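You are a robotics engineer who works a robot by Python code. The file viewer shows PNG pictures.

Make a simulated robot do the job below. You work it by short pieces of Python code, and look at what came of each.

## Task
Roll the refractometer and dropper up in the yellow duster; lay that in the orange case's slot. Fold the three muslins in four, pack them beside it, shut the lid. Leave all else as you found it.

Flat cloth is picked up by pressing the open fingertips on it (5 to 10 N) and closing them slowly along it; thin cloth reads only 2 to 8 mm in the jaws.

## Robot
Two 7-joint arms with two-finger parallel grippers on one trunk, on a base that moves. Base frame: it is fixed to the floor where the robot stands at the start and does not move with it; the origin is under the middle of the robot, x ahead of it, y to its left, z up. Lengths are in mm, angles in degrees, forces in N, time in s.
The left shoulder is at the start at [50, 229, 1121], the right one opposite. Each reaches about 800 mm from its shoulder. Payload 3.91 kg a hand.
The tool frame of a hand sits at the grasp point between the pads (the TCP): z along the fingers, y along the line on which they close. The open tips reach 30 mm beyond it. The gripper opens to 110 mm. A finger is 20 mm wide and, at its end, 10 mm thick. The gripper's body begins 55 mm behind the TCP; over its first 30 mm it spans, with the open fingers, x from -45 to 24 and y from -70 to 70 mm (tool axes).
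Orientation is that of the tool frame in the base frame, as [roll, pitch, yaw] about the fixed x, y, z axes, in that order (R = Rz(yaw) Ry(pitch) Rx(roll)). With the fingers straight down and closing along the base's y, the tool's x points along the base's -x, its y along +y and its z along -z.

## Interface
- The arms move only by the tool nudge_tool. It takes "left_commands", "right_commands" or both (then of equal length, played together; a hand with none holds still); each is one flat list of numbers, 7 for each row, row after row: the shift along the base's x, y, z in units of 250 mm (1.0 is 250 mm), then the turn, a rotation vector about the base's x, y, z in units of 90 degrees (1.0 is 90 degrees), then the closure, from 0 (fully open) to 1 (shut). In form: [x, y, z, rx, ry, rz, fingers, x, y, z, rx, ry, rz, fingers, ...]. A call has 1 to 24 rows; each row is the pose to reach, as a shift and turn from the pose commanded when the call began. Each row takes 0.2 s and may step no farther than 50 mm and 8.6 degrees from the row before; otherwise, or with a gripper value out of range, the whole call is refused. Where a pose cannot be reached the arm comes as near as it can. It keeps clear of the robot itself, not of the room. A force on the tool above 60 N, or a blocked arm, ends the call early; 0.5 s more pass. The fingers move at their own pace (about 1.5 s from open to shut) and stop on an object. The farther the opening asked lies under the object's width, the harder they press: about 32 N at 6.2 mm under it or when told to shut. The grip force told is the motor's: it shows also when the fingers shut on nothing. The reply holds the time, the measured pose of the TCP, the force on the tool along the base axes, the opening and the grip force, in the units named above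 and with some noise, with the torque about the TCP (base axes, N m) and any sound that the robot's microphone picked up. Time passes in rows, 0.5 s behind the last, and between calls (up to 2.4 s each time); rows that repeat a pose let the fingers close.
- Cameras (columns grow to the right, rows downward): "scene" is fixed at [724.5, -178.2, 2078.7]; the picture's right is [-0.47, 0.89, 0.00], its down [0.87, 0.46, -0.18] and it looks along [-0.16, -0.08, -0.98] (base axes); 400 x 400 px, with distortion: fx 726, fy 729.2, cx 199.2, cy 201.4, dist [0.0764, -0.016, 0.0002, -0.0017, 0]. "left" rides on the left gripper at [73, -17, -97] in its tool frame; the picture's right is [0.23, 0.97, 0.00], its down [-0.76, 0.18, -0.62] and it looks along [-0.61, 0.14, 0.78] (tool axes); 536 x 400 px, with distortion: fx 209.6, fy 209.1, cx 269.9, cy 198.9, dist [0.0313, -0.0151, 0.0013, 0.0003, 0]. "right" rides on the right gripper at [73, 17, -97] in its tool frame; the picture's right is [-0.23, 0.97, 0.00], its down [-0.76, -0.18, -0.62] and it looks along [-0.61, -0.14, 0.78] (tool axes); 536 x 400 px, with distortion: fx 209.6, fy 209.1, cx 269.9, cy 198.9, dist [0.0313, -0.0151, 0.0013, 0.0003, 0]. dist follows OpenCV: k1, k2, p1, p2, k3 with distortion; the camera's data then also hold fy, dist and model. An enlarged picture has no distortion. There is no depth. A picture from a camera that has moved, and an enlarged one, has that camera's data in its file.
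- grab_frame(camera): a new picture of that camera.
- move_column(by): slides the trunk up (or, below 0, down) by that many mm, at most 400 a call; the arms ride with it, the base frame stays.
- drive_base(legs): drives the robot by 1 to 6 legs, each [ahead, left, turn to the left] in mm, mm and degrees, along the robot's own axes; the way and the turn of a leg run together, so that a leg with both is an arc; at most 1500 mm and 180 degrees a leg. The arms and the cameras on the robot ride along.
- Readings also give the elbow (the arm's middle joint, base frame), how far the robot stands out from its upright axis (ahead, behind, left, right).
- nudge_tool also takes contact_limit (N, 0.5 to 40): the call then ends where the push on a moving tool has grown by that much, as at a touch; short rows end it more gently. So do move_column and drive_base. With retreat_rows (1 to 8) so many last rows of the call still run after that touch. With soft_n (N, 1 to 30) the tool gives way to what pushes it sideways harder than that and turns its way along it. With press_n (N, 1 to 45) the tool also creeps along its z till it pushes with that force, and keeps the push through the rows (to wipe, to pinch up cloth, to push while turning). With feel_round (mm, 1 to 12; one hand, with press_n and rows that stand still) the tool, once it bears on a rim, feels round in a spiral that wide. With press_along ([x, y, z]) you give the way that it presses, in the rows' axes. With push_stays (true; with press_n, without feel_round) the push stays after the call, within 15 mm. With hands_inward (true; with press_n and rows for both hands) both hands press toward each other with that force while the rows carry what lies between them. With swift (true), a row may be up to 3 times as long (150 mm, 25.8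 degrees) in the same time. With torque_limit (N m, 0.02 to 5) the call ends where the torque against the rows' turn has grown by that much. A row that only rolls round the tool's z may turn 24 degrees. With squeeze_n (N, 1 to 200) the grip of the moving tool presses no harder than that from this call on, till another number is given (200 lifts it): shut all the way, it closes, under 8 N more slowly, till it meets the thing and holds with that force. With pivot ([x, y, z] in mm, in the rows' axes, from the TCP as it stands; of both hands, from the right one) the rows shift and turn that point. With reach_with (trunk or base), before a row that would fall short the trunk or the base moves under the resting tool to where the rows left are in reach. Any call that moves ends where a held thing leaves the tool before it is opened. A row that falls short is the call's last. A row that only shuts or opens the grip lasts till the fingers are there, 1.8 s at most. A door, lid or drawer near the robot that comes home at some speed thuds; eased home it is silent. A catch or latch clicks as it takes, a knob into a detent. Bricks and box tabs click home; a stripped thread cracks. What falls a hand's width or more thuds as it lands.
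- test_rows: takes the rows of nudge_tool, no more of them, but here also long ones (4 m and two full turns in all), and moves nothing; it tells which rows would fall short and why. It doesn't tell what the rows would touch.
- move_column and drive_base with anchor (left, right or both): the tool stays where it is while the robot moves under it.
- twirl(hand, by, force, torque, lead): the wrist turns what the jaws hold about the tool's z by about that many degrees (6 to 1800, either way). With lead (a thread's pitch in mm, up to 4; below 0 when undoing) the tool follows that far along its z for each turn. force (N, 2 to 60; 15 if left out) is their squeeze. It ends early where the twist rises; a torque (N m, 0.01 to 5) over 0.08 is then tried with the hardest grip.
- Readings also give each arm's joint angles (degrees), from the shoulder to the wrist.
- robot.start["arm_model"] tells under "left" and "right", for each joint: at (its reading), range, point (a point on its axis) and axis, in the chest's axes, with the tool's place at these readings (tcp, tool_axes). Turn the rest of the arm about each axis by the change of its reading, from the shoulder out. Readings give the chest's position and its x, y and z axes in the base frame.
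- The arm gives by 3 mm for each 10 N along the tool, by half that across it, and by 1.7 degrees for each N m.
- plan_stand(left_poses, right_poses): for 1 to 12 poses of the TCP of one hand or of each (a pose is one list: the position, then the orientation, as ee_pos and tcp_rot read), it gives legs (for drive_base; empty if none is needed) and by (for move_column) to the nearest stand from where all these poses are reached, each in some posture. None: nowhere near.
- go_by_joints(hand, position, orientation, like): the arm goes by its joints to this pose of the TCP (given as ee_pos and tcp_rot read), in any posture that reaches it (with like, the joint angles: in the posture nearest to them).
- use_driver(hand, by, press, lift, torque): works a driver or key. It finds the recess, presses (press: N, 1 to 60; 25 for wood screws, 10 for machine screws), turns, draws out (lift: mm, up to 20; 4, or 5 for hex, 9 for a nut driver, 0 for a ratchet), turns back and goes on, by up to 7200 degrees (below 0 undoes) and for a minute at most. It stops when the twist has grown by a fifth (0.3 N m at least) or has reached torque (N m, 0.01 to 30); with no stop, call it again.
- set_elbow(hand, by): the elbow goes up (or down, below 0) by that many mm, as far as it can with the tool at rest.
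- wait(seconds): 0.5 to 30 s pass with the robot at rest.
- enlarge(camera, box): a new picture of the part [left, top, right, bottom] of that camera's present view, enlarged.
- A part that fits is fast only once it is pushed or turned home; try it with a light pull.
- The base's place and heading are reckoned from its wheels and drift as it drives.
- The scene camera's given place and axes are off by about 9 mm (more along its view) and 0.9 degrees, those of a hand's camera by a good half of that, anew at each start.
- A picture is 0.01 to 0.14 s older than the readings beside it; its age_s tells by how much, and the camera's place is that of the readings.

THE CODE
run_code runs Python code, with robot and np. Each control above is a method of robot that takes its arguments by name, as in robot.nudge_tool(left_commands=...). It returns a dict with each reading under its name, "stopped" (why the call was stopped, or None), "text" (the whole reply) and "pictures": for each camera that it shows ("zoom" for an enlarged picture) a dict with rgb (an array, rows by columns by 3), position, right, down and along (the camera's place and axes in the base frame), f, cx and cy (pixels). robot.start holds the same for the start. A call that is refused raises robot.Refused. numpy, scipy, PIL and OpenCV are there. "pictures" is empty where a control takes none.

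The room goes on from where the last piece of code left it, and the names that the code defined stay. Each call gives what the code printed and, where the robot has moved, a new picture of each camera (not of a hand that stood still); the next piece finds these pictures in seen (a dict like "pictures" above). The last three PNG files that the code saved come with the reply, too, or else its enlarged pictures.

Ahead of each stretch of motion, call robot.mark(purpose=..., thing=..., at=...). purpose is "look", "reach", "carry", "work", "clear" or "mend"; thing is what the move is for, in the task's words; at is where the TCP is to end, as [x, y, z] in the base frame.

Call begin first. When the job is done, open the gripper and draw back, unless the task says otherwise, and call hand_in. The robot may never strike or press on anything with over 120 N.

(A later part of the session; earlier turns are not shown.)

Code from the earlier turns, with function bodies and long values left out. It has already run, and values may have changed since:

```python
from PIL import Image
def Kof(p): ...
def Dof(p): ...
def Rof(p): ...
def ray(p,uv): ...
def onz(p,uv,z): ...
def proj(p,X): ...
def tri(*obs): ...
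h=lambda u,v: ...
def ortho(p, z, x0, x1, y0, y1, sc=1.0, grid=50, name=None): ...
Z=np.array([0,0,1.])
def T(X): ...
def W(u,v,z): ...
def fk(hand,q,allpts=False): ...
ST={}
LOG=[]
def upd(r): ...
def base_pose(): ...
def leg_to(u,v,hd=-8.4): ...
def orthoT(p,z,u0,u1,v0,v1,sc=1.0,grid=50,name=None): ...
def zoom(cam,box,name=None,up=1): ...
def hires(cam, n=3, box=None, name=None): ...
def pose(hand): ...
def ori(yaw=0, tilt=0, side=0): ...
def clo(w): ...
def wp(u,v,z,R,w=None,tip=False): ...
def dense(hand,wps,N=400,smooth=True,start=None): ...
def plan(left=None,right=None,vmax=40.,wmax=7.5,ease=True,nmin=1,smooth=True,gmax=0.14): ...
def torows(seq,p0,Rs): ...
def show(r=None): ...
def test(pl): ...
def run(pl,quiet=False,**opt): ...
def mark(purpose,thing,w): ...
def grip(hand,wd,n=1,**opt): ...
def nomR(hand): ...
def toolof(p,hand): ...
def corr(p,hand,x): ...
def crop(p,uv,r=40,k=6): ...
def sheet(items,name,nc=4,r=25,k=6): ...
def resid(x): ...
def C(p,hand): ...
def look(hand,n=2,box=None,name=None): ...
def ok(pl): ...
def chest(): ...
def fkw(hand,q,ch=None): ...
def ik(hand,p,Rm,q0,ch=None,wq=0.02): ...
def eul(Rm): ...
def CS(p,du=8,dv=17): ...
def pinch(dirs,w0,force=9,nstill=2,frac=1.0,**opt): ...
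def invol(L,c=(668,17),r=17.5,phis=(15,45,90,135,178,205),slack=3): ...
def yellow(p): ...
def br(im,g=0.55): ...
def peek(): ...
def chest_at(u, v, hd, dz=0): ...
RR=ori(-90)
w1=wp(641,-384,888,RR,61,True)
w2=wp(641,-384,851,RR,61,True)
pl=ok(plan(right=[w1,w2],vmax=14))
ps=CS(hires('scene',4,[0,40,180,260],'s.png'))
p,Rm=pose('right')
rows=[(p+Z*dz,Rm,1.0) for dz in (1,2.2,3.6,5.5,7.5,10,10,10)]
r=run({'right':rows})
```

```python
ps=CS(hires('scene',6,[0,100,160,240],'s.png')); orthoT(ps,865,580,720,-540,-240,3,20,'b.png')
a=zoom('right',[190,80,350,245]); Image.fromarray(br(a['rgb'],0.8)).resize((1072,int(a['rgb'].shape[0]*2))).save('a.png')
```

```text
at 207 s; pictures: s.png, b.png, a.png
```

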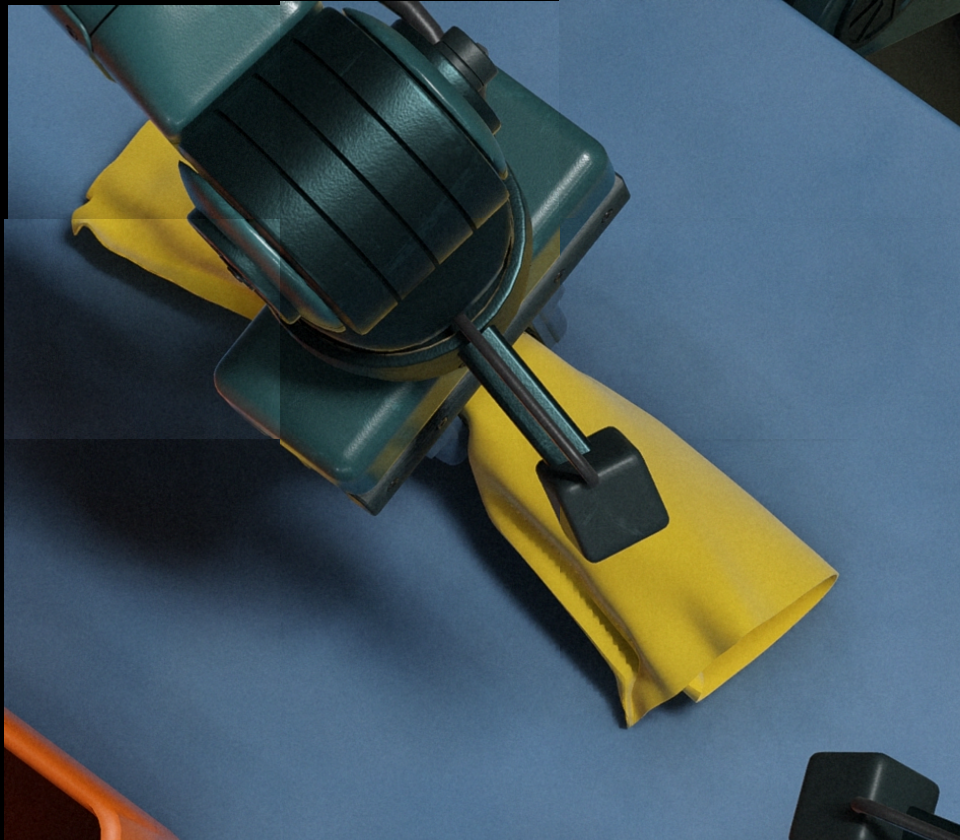

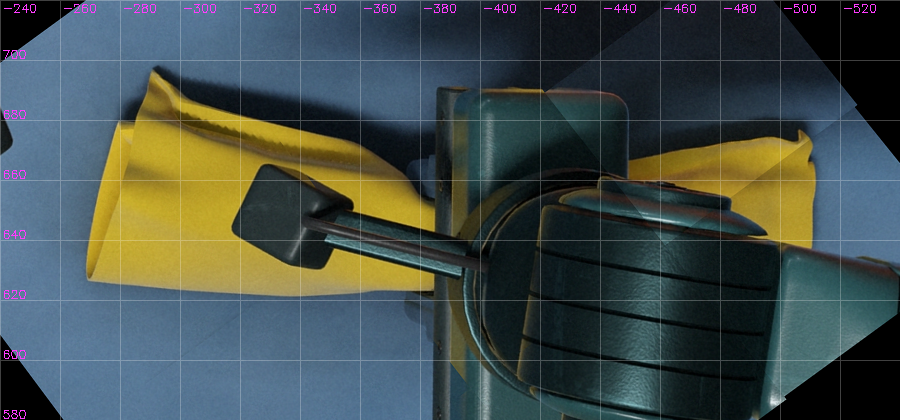

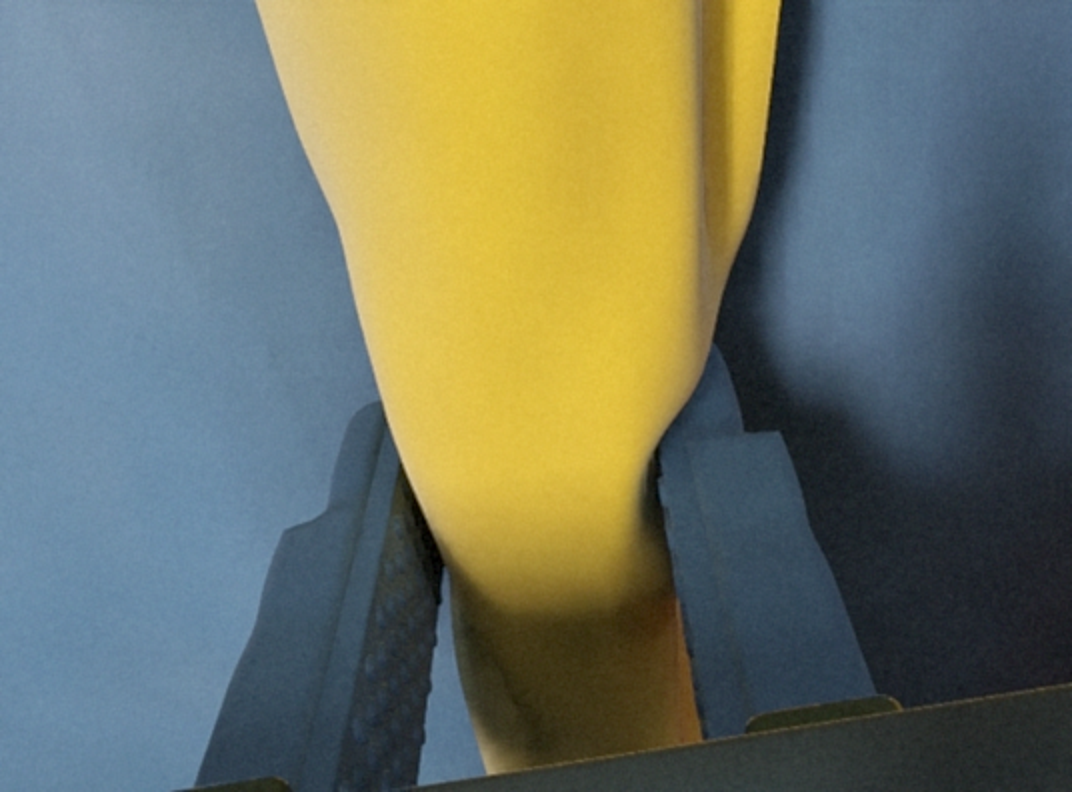

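```python
r=upd(robot.wait(seconds=0.5)); show(r); print(ST['right_ft_torque'])
for l in LOG[-16:]:
    print(l['t'],l['right_force'],l['right_ft_torque'],l['right_gripper_width'],T(l['right_ee_pos']))
```

```text
L tcp [ 670.3 -110.4  974.8] tip [ 670.3 -110.4  944.8] z [-0.0, -0.0, -1.0] y [-1.0, 0.0, -0.0] F [-0.4 -0.1  0.1] w 26.1 gf 0.0 q [89, 56, -80, 106, -88, 99, -40] elb [ 463.1  102.7 1119.1]
R tcp [ 639.6 -383.7  891.6] tip [ 639.7 -383.8  861.6] z [0.0, -0.01, -1.0] y [1.0, -0.0, 0.0] F [-0.6 -0.1  1. ] w 31.8 gf 20.3 q [85, 18, -91, 99, -96, 89, -8] elb [ 576.3 -677.3 1092.1]
t 207.3 chest [ 225.1 -372.7 1119.8] stopped None
left_mean force: [-0.37, 0.08, 0.22]
right_mean force: [-0.64, 0.1, 0.77]
[-0.02, 0.0, 0.01]
175.8 [-0.3, 0.1, 0.3] [0.02, -0.05, 0.01] 1.8 [ 542.3 -472.5  882.5]
178.2 [-0.5, -0.1, 0.0] [0.02, -0.07, 0.0] 26.4 [ 665.  -481.   918.4]
180.1 [-0.6, 0.1, 2.0] [0.01, -0.01, 0.0] 2.7 [ 679.  -475.8  881.2]
181.4 [-0.2, 0.5, -0.2] [0.0, 0.0, 0.0] 2.4 [ 679.2 -476.7  904.2]
182.7 [-0.5, 0.2, -0.4] [0.04, -0.05, 0.0] 2.4 [ 682.6 -479.3  933.7]
184.4 [-0.4, 0.2, -0.2] [0.03, -0.05, 0.01] 2.4 [ 683.  -480.6  954.3]
187.1 [-0.3, 0.6, 0.2] [-0.02, -0.07, 0.01] 2.4 [ 612.9 -485.4  901.1]
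189.2 [-0.4, -0.2, -0.1] [0.04, -0.05, 0.01] 27.3 [ 551.8 -496.7  915. ]
191.5 [-1.1, 0.7, 5.8] [-0.04, 0.03, 0.0] 1.8 [ 554.9 -494.7  879.3]
195.4 [-0.5, 0.6, 0.4] [-0.02, -0.08, 0.0] 1.8 [ 662.  -489.6  901.9]
197.3 [-0.3, 0.0, 0.2] [0.0, -0.04, 0.01] 19.8 [ 698.9 -489.3  898.2]
199.5 [-0.1, 0.0, 0.0] [0.0, -0.03, 0.0] 70.5 [ 644.4 -385.4  941.7]
203.7 [20.4, -2.9, 0.0] [-0.07, -0.34, 0.03] 42.9 [ 649.3 -385.4  881.8]
204.5 [20.4, -3.0, 0.0] [-0.05, -0.33, 0.03] 42.9 [ 649.4 -385.4  881.7]
206.7 [-0.3, 0.4, -0.4] [-0.06, -0.03, 0.01] 31.8 [ 639.5 -383.6  891.5]
207.3 [-0.6, 0.0, 1.0] [-0.02, 0.0, 0.01] 31.8 [ 639.6 -383.7  891.6]
at 207 s; pictures: scene
```

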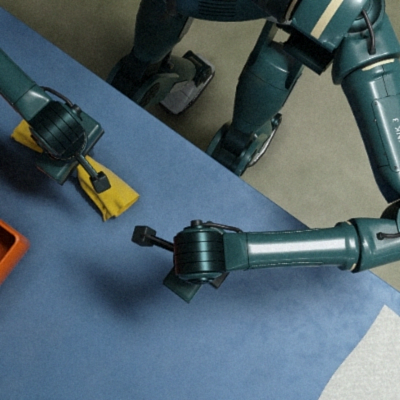

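```python
rows=[wp(639.6,-384,861.5,RR,38.5,True),wp(639.6,-384,860,RR,38.5,True),wp(639.6,-384,855,RR,38.5,True),wp(639.6,-384,850.5,RR,38.5,True),wp(639.6,-384,850.5,RR,38.5,True),wp(639.6,-384,850.5,RR,0,True),wp(639.6,-384,850.5,RR,0,True),wp(639.6,-384,850.5,RR,0,True)]
mark('mend','rolled duster',rows[-1])
r=run({'right':rows},squeeze_n=22); print(ST['right_ft_torque'])
pr_=look('right',2,[0,0,536,300],'r.png')
```

```text
L tcp [ 670.3 -110.4  974.8] tip [ 670.3 -110.4  944.8] z [-0.0, -0.0, -1.0] y [-1.0, 0.0, -0.0] F [-0.4  0.1  0.3] w 26.1 gf 0.0 q [89, 56, -80, 106, -88, 99, -40] elb [ 463.1  102.7 1119.1]
R tcp [ 639.7 -384.   880.4] tip [ 639.5 -383.9  850.4] z [-0.01, 0.0, -1.0] y [1.0, -0.0, -0.01] F [-1.2  0.   2. ] w 31.8 gf 20.0 q [84, 18, -91, 99, -96, 88, -9] elb [ 575.  -677.4 1085. ]
t 209.5 chest [ 225.  -372.7 1119.8] stopped None
left_mean force: [-0.37, 0.08, 0.24]
right_mean force: [-0.73, 0.22, 1.06]
right joints allow a turn about the tool's z of: [180.0, -160.0]
[-0.02, -0.04, 0.01]
at 210 s; pictures: scene, right, r.png
```

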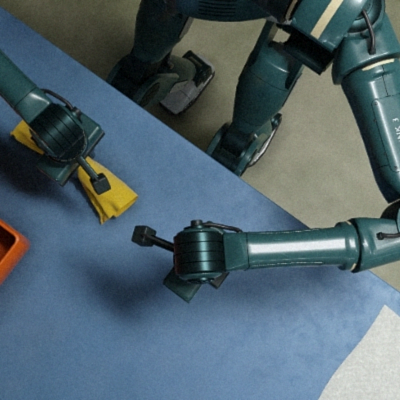

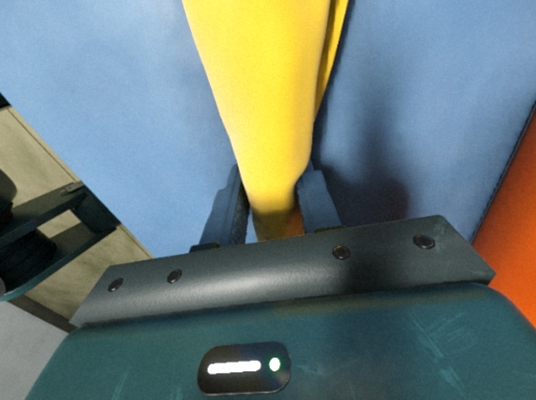

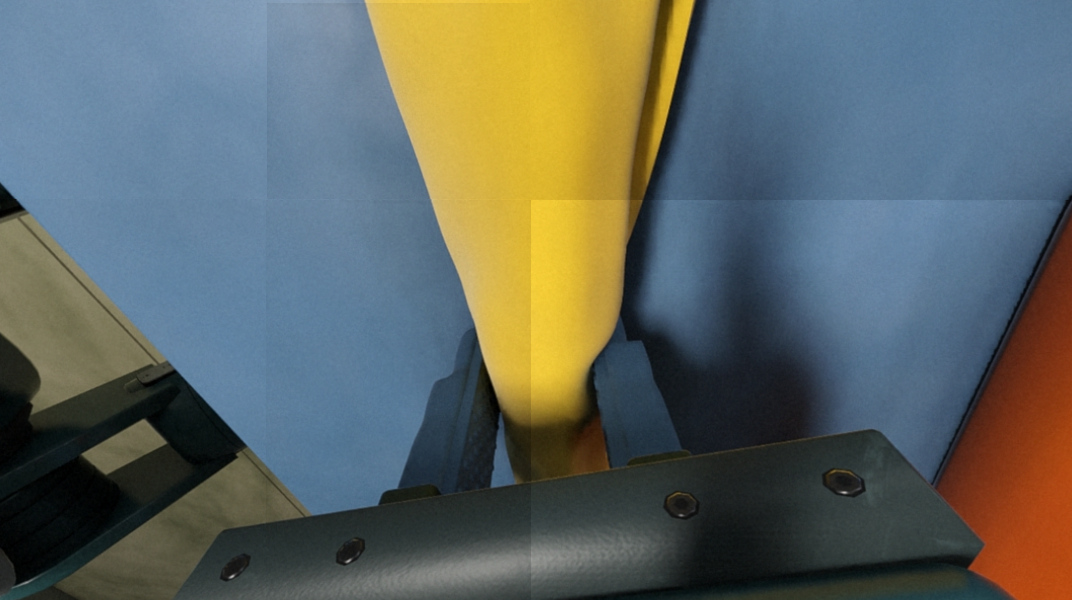

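```python
zs=[851.7,853,854.6,856.5,859,862,865,865,865]
rows=[wp(639.7,-384,z,RR,0,True) for z in zs]
mark('carry','rolled duster',rows[-1])
r=run({'right':rows}); print(ST['right_ft_torque'])
pr_=look('right',2,[0,0,536,300],'r.png')
ps=CS(hires('scene',6,[0,100,160,240],'s.png'))
```

```text
L tcp [ 670.4 -110.4  974.7] tip [ 670.4 -110.5  944.7] z [-0.0, -0.0, -1.0] y [-1.0, 0.0, -0.0] F [-0.4  0.1  0.3] w 26.1 gf 0.0 q [89, 56, -80, 106, -88, 99, -40] elb [ 463.1  102.7 1119.1]
R tcp [ 639.9 -384.4  894.6] tip [ 640.1 -384.4  864.6] z [0.01, -0.0, -1.0] y [1.0, -0.0, 0.01] F [-0.4 -0.1 -1.8] w 31.8 gf 20.5 q [85, 18, -90, 100, -96, 89, -8] elb [ 576.1 -678.1 1093. ]
t 211.4 chest [ 225.3 -372.7 1119.8] stopped None
left_mean force: [-0.37, 0.07, 0.24]
right_mean force: [-0.4, -0.01, -1.9]
right joints allow a turn about the tool's z of: [180.0, -160.0]
[0.0, -0.05, -0.01]
at 211 s; pictures: scene, right, r.png, s.png
```

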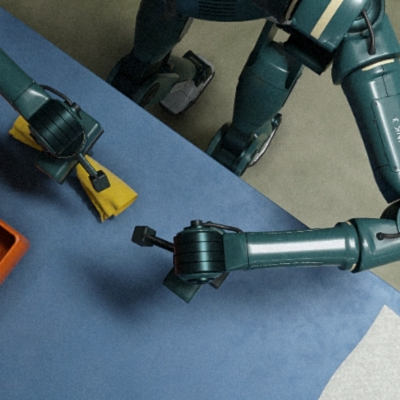

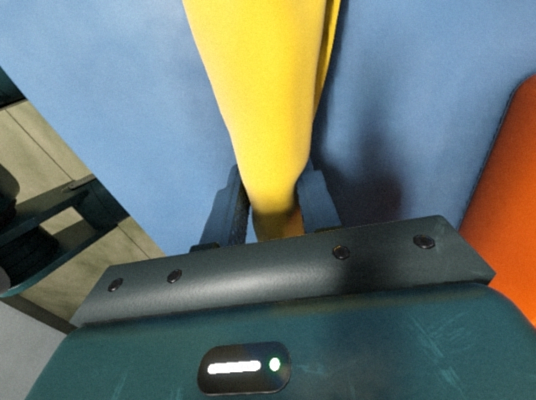

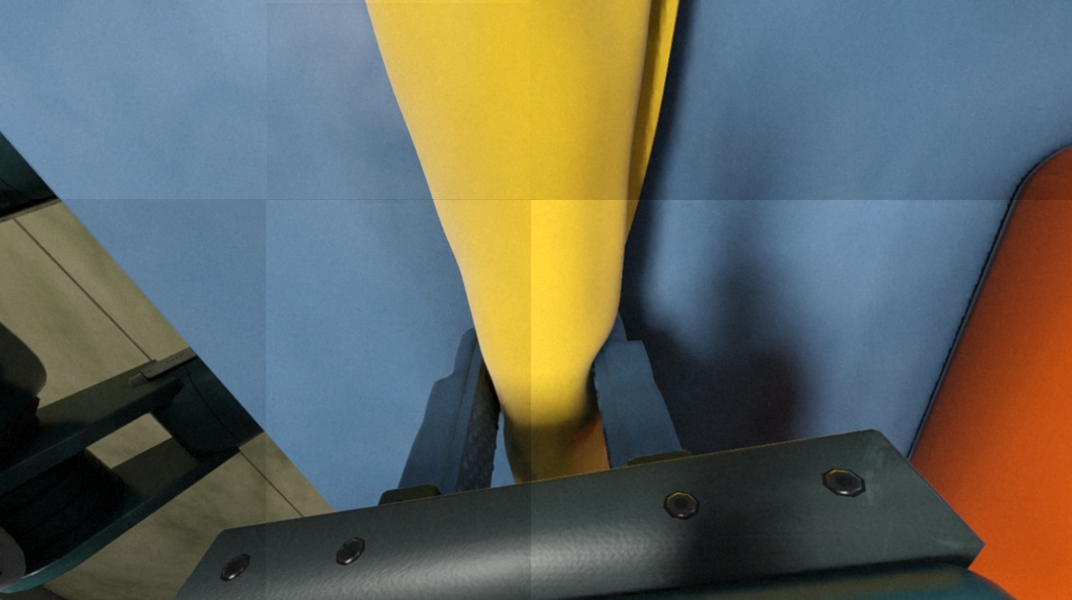

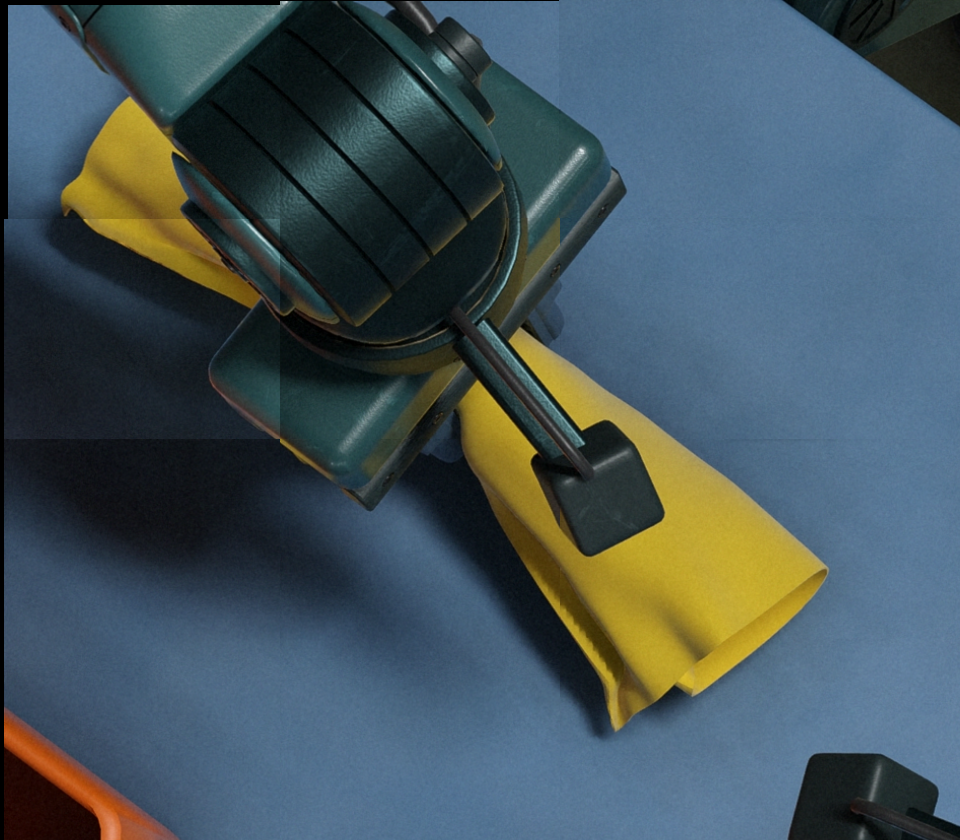

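```python
ws=[wp(646,-389,895,RR,0,True),wp(740,-450,965,RR,0,True)]
mark('carry','rolled duster',ws[-1])
r=run(ok(plan(right=ws,vmax=22)),quiet=True)
print(T(ST['right_force']),ST['right_gripper_width'])
leg=leg_to(288,-378,-8.4+24); print(leg)
if ST['right_force'][2]<-1.2:
    r=upd(robot.drive_base(legs=[leg],anchor='right')); show(r); print(base_pose(),T(np.r_[base_pose()[:2],0]))
```

```text
[-0.5  0.3 -1.8] 31.8
[59.88776697802557, -17.11999189471432, 23.4]
L tcp [590.   40.  974.8] tip [590.   40.  944.8] z [0.0, -0.0, -1.0] y [-0.92, -0.39, -0.0] F [-0.2 -0.2  0.2] w 26.1 gf 0.1 q [89, 56, -80, 106, -88, 98, -40] elb [ 314.9  153.7 1120. ]
R tcp [ 737.9 -450.5  995.1] tip [ 737.7 -450.5  965.1] z [-0.01, -0.0, -1.0] y [1.0, 0.01, -0.01] F [-0.6 -0.1 -1.8] w 31.8 gf 19.8 q [93, 61, -81, 119, -82, 99, -8] elb [ 679.3 -740.7 1134. ]
t 217.5 chest [ 285.5 -377.5 1121.2] stopped None
[ 224.1 -414.6   15.3] [ 282.3 -377.4    0. ]
at 218 s; pictures: scene, right, left
```

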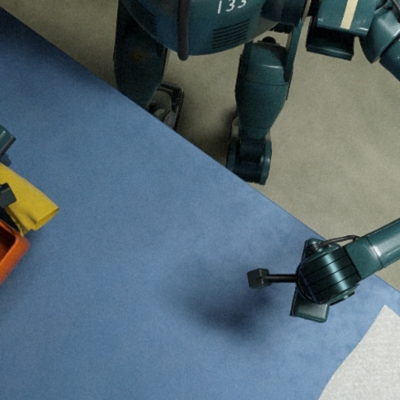

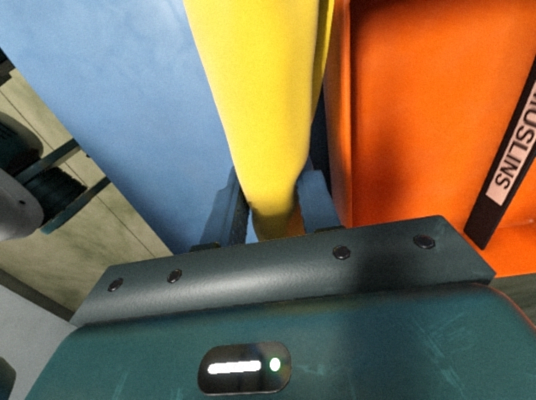

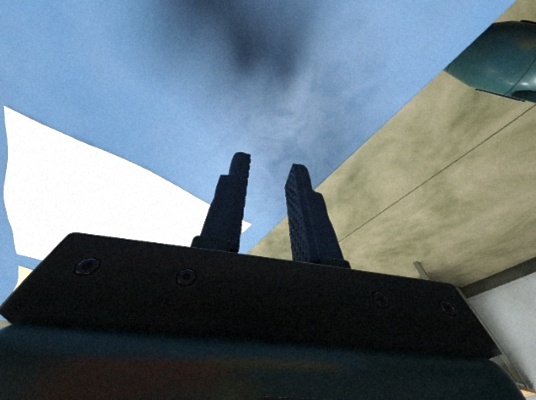

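```python
prA=look('right',2,[268,0,536,300])
plA=look('left',2,[0,0,536,300],'l.png')
RS=ori(-90,14)
ws=[wp(830,-500,975,ori(-90,6),0,True),wp(960,-535,962,RS,0,True)]
mark('carry','rolled duster',ws[-1])
r=run(ok(plan(right=ws,vmax=30)))
prB=look('right',2,[0,0,536,300],'r.png')
```

```text
L tcp [590.1  40.  974.7] tip [590.1  40.  944.7] z [0.0, -0.0, -1.0] y [-0.92, -0.39, -0.0] F [-0.2 -0.2  0.3] w 26.1 gf 0.1 q [89, 56, -80, 106, -88, 98, -40] elb [ 314.9  153.7 1120. ]
R tcp [ 952.2 -534.1  991.1] tip [ 959.5 -534.2  962. ] z [0.24, -0.0, -0.97] y [0.97, 0.0, 0.24] F [-0.5  0.1 -2. ] w 31.8 gf 20.2 q [92, 59, -83, 82, -100, 89, -45] elb [ 685.4 -732.7 1130. ]
t 220.8 chest [ 285.5 -377.3 1121.1] stopped None
right joints allow a turn about the tool's z of: [220.0, -120.0]
at 221 s; pictures: scene, right, l.png, r.png
```

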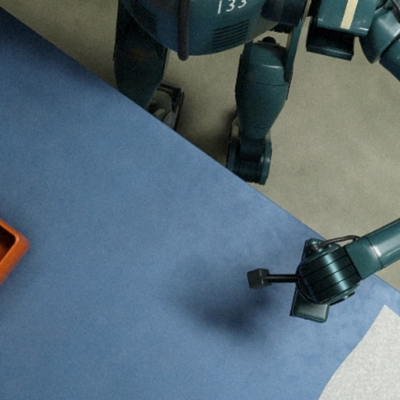

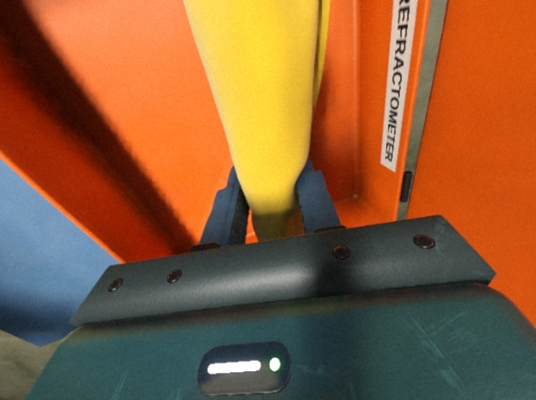

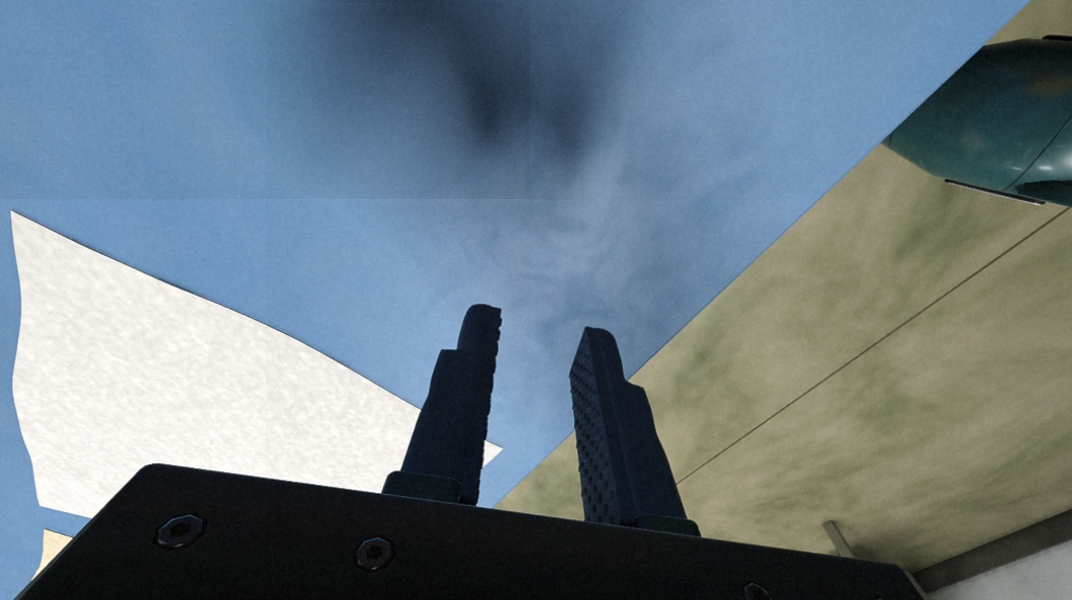

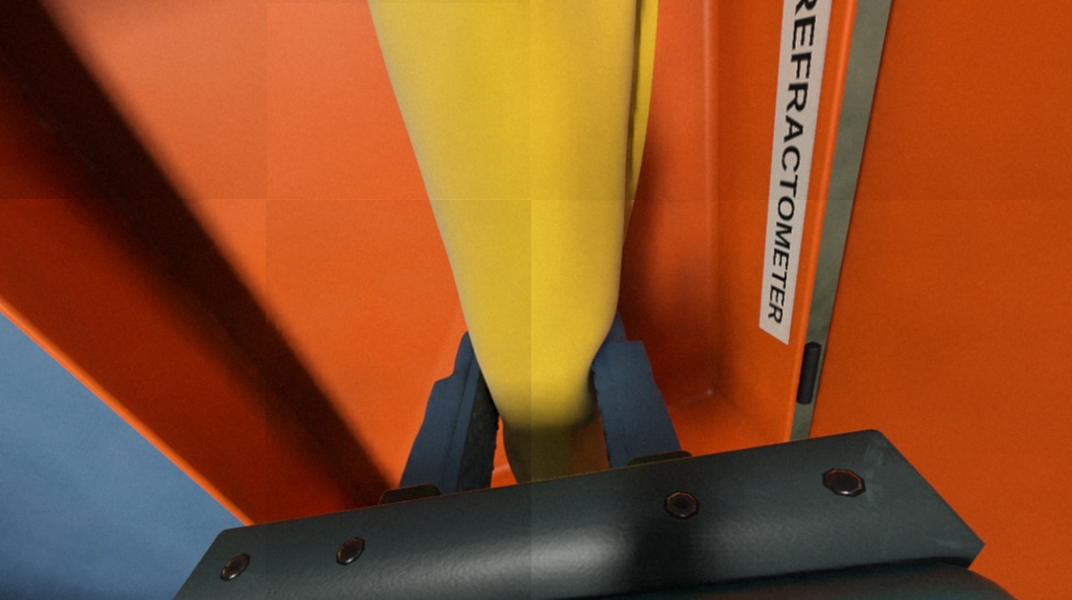

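```python
a=orthoT(prB,930,780,1140,-740,-440,1.6,20); b=orthoT(prB,853,780,1140,-740,-440,1.6,20); c=orthoT(prA,895,780,1140,-740,-440,1.6,20)
Image.fromarray(br(np.hstack([a,b,c]),0.8)).save('a.png')
Image.fromarray(br(prA['rgb'],0.8)).save('b.png')
for nm,uv,z in [('front rim',(0,305),930),('front rim',(240,520),930),('back rim',(845,0),930),('back rim',(795,400),930),('floor back',(706,20),853),('floor back corner',(711,392),853),('hinge',(810,375),933),('lid edge',(893,0),937),('lid edge',(810,430),937)]:
    print(nm,T(onz(prB,uv,z)))
print(T(np.array(prB['position'])))
```

```text
front rim [ 798.5 -477.9  930. ]
front rim [ 798.  -594.2  930. ]
back rim [1092.3 -466.   930. ]
back rim [1101.1 -647.1  930. ]
floor back [1087.4 -460.8  853. ]
floor back corner [1094.2 -692.6  853. ]
hinge [1105.2 -628.   933. ]
lid edge [1104.3 -469.5  937. ]
lid edge [1109.2 -669.8  937. ]
[ 944.4 -459.4 1093.1]
at 221 s; pictures: a.png, b.png
```

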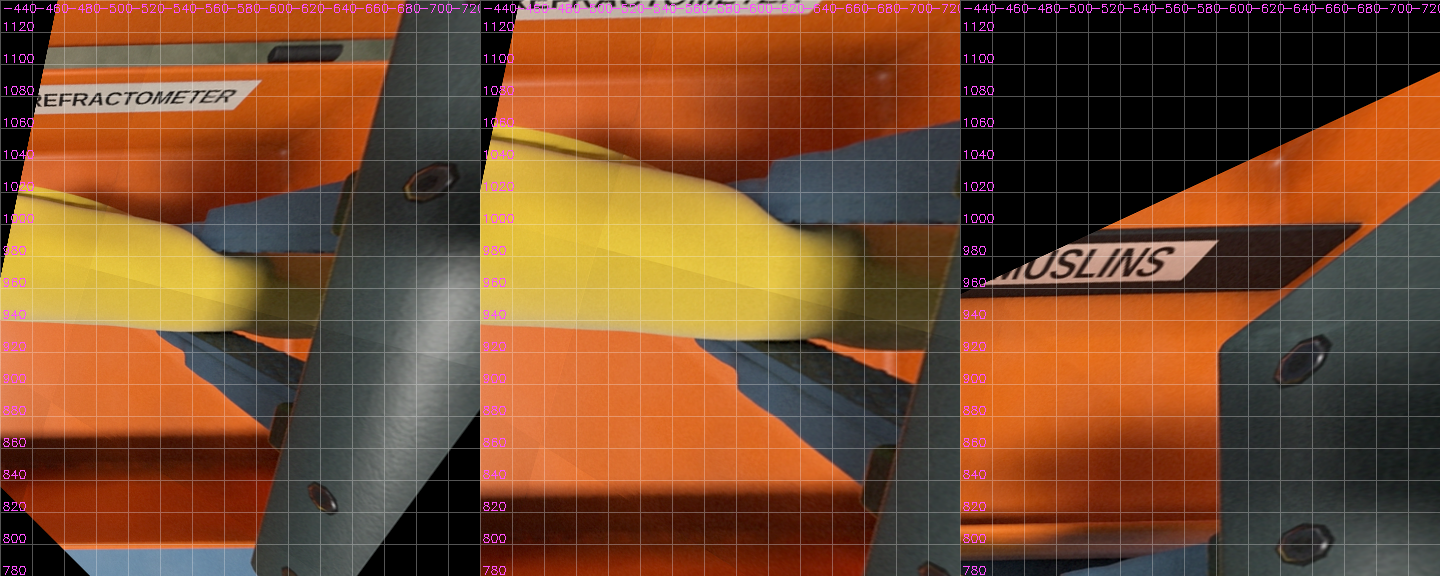

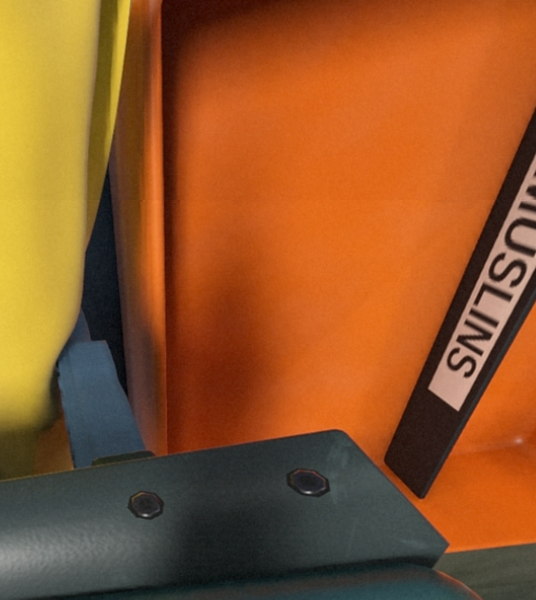

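```python
RS=ori(-89,14)
ws=[wp(1010,-530,950,RS,0,True),wp(1036,-529,912,RS,0,True),wp(1046,-529,868,RS,0,True)]
mark('carry','rolled duster',wp(1048,-529,860,RS,0,True))
r=run(ok(plan(right=ws,vmax=20)),quiet=True)
print(r['stopped'],T(ST['right_force']))
if not r['stopped'] and np.linalg.norm(ST['right_force'])<4:
    r=run(ok(plan(right=[wp(1048,-529,858,RS,0,True)],vmax=2.5,ease=False)),contact_limit=3)
prC=look('right',2,[0,0,536,300],'r.png')
```

```text
None [-0.1 -0.2 -2.2]
L tcp [589.9  40.1 974.7] tip [589.9  40.1 944.7] z [0.0, -0.0, -1.0] y [-0.92, -0.39, -0.0] F [-0.2 -0.3  0.2] w 26.1 gf 0.0 q [89, 56, -80, 106, -88, 98, -40] elb [ 314.9  153.7 1120. ]
R tcp [1040.4 -529.   889.6] tip [1047.6 -528.9  860.5] z [0.24, 0.0, -0.97] y [0.97, 0.02, 0.24] F [-0.1  0.3  0.2] w 31.8 gf 20.9 q [82, 43, -84, 47, -101, 74, -62] elb [ 720.9 -650.7 1092.1]
t 224.9 chest [ 285.3 -377.3 1121.1] stopped stopped in row 5 (right hand): the force on the tool changed by as much as was asked; the commanded pose now lies on the row's line, as far along as the tool got
right joints allow a turn about the tool's z of: [230.0, -110.0]
stopped in row 5 (right hand): the force on the tool changed by as much as was asked; the commanded pose now lies on the row's line, as far along as the tool got
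at 225 s; pictures: scene, right, r.png
```

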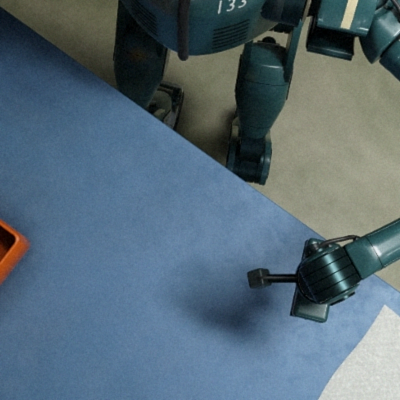

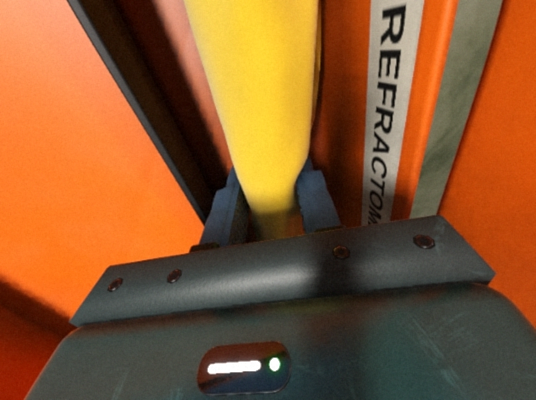

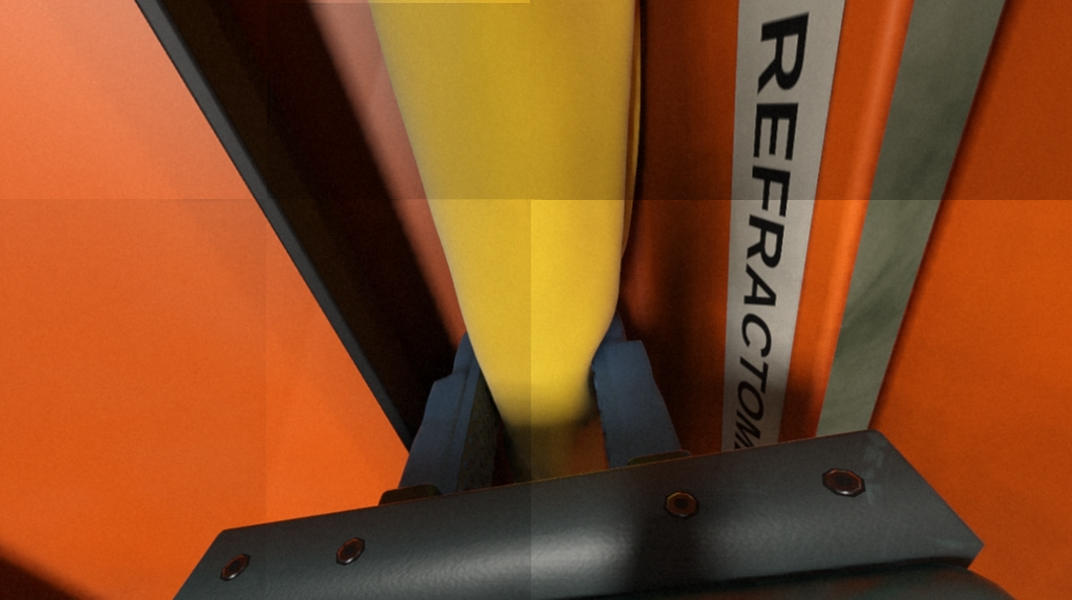

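```python
print('divider top',T(onz(prC,(140,5),895)),T(onz(prC,(165,5),895)),T(onz(prC,(408,430),895)))
print('back rim',T(onz(prC,(880,5),930)),T(onz(prC,(800,420),930)),'lid',T(onz(prC,(1003,5),937)),T(onz(prC,(873,425),937)))
p,Rm=pose('right'); zt=Rm[:,2]; yt=Rm[:,1]
rows=[(p+yt*1.5+Z*0.3,Rm,clo(38)),(p+yt*3.5+Z*0.5,Rm,clo(45)),(p+yt*3.5+Z*0.5,Rm,clo(45))]
for d,w in((5,45),(14,45),(26,45),(40,50),(58,52),(78,52)):
    rows.append((p+yt*3.5-zt*d,Rm,clo(w)))
pl=ok({'right':rows})
mark('clear','rolled duster',rows[-1])
r=run(pl,squeeze_n=200)
prD=look('right',2,[0,0,536,300],'r.png')
```

```text
divider top [ 996.7 -434.4  895. ] [1000. -435.  895.] [1000.8 -524.   895. ]
back rim [1092.3 -457.5  930. ] [1094.  -531.2  930. ] lid [1103.1 -460.5  937. ] [1106.7 -532.4  937. ]
L tcp [590.   40.1 974.8] tip [590.   40.1 944.8] z [0.0, -0.0, -1.0] y [-0.92, -0.39, -0.0] F [-0.1 -0.3  0.2] w 26.1 gf 0.1 q [89, 56, -80, 106, -88, 98, -40] elb [ 314.9  153.7 1120. ]
R tcp [1025.3 -530.3  965. ] tip [1032.5 -530.3  935.9] z [0.24, 0.0, -0.97] y [0.97, 0.02, 0.24] F [-0.4  0.   0. ] w 52.8 gf 0.0 q [90, 47, -83, 56, -101, 84, -59] elb [ 715.1 -672.  1123.1]
t 227.9 chest [ 285.4 -377.4 1121.1] stopped None
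right joints allow a turn about the tool's z of: [230.0, -110.0]
at 228 s; pictures: scene, right, r.png
```

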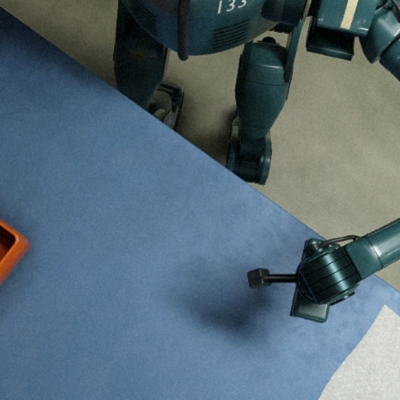

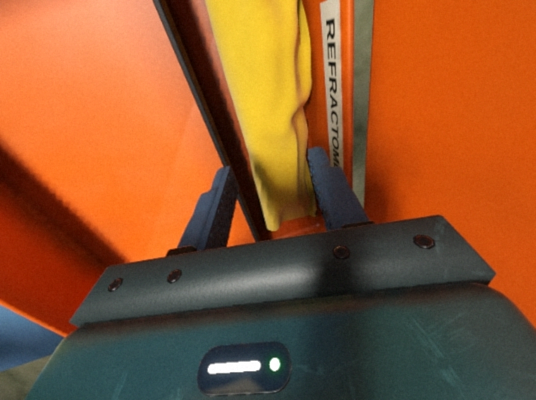

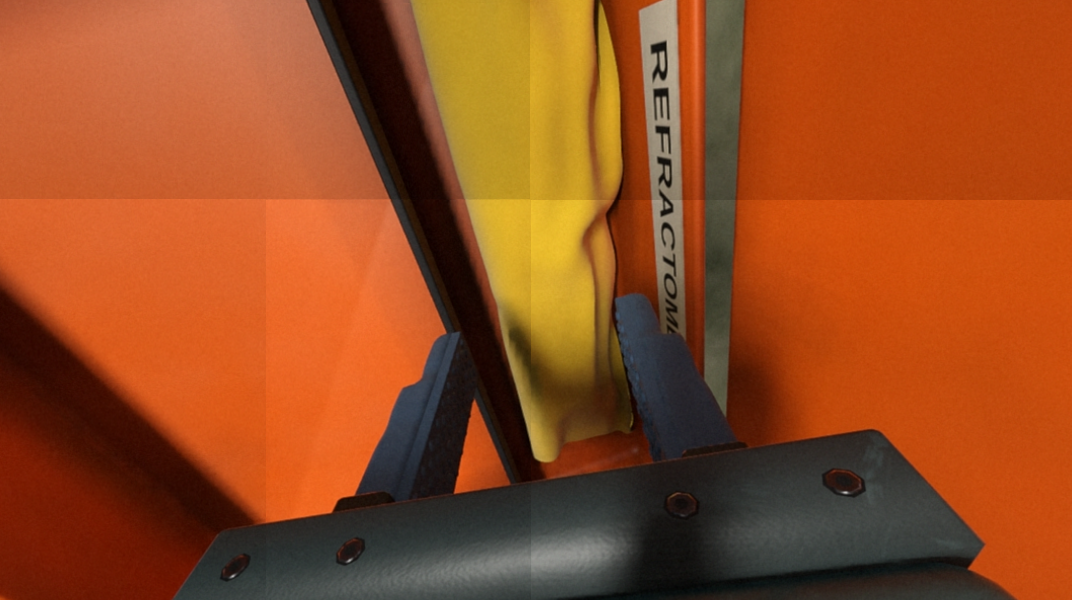

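```python
for k in('left','right'):
    p=robot.start['pictures'][k]; Image.fromarray(br(p['rgb'],0.8)).resize((1072,800),Image.LANCZOS).save(k[0]+'.png')
    print(k,T(np.array(p['position'])),T(np.array(p['along'])*100))
plF=look('left',2,[0,0,536,400])
a=orthoT(plF,849,450,1150,-100,850,1.2,50,'a.png')
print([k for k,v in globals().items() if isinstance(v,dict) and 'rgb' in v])
```

```text
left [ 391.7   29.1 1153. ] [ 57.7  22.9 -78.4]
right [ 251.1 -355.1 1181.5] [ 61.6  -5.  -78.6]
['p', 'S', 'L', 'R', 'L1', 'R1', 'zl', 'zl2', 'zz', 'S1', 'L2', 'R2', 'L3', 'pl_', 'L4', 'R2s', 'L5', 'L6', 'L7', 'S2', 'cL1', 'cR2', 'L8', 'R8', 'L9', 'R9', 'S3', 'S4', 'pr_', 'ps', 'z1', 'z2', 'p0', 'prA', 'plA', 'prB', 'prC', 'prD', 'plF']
at 228 s; pictures: l.png, r.png, a.png
```

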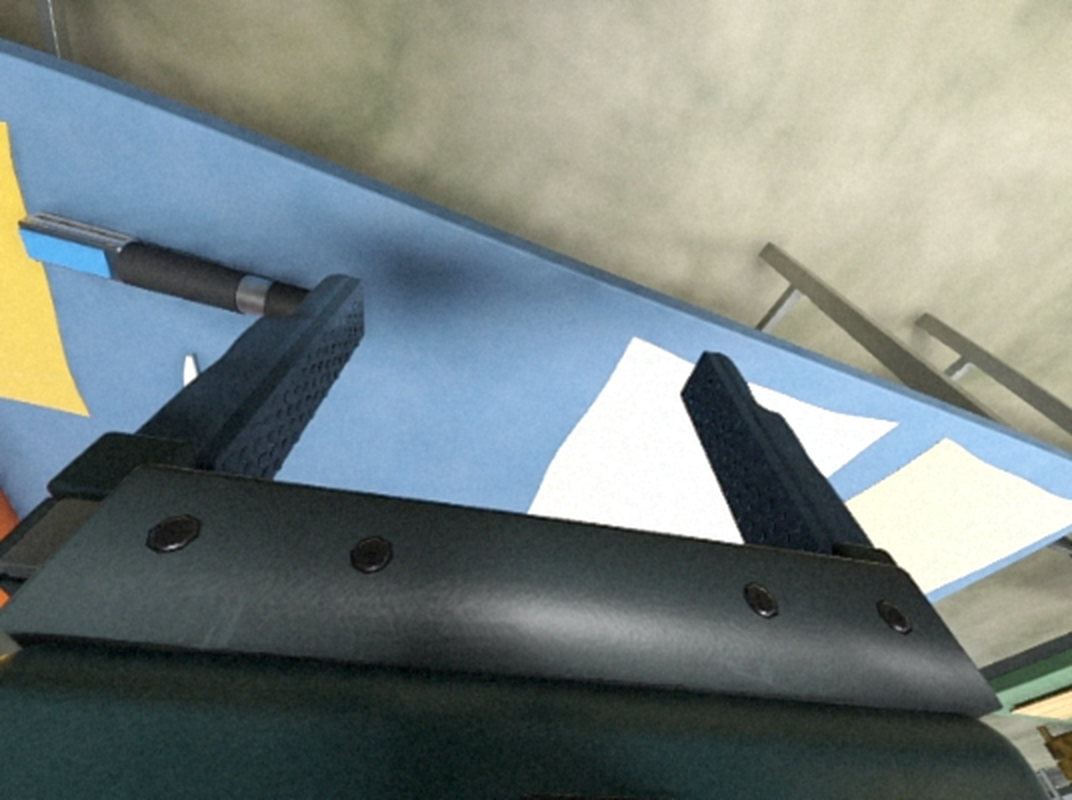

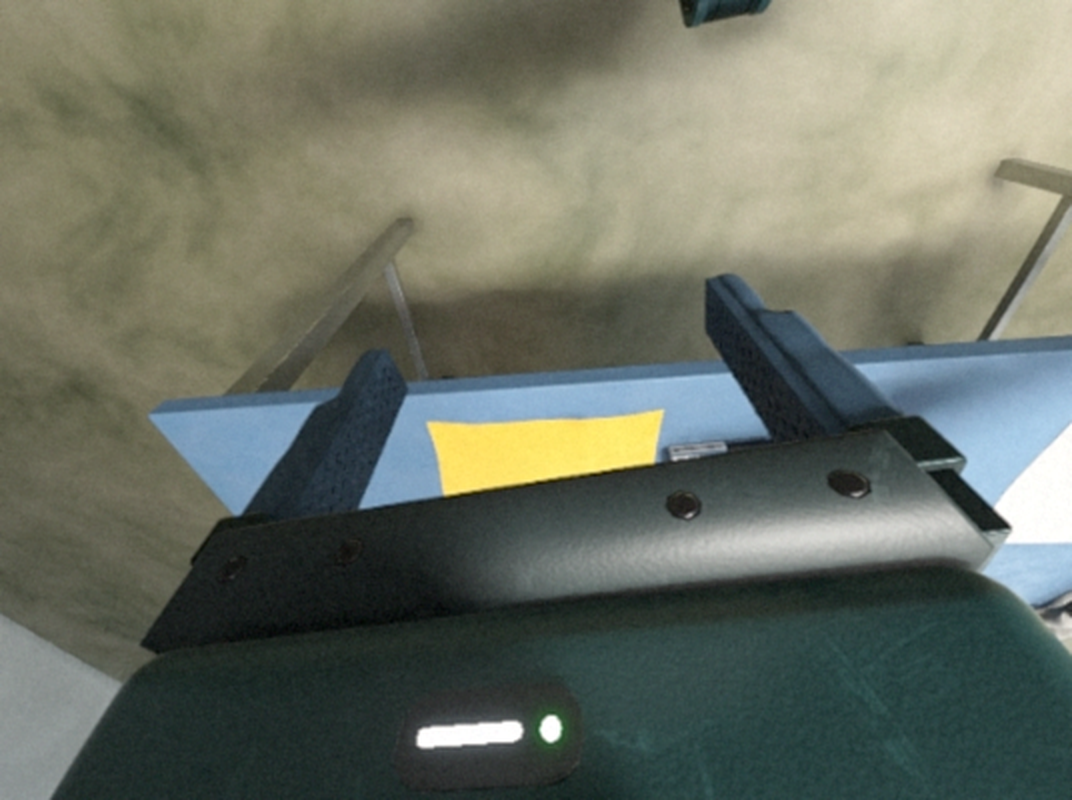

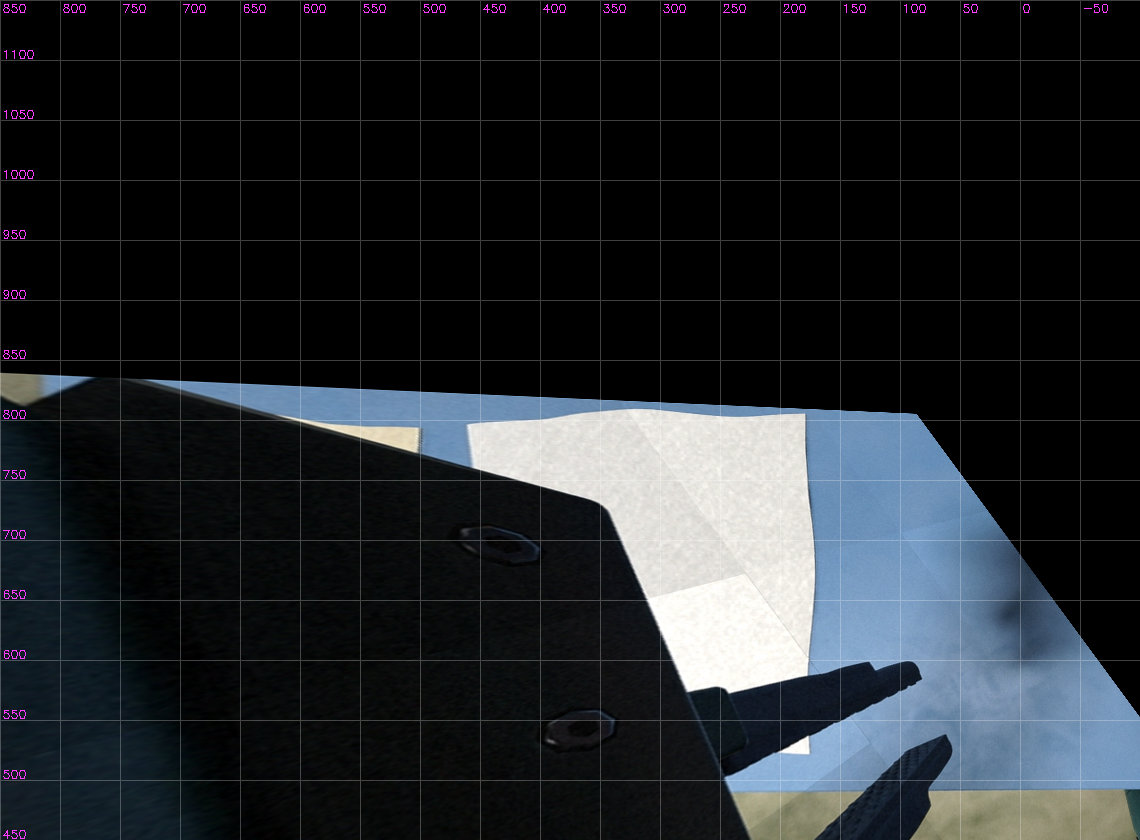

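```python
ims=[]
for k in ['L1','R1','zl','zl2','zz','L2','R2','L3','L4','L5','L6','L7']:
    p=globals()[k]; im=Image.fromarray(br(p['rgb'],0.8)); im=im.resize((400,int(400*im.height/im.width))); c=Image.new('RGB',(400,300)); c.paste(im,(0,0)); ims.append(np.array(c))
Image.fromarray(np.vstack([np.hstack(ims[i:i+4]) for i in(0,4,8)])).save('a.png')
```

```text
at 228 s; pictures: a.png
```

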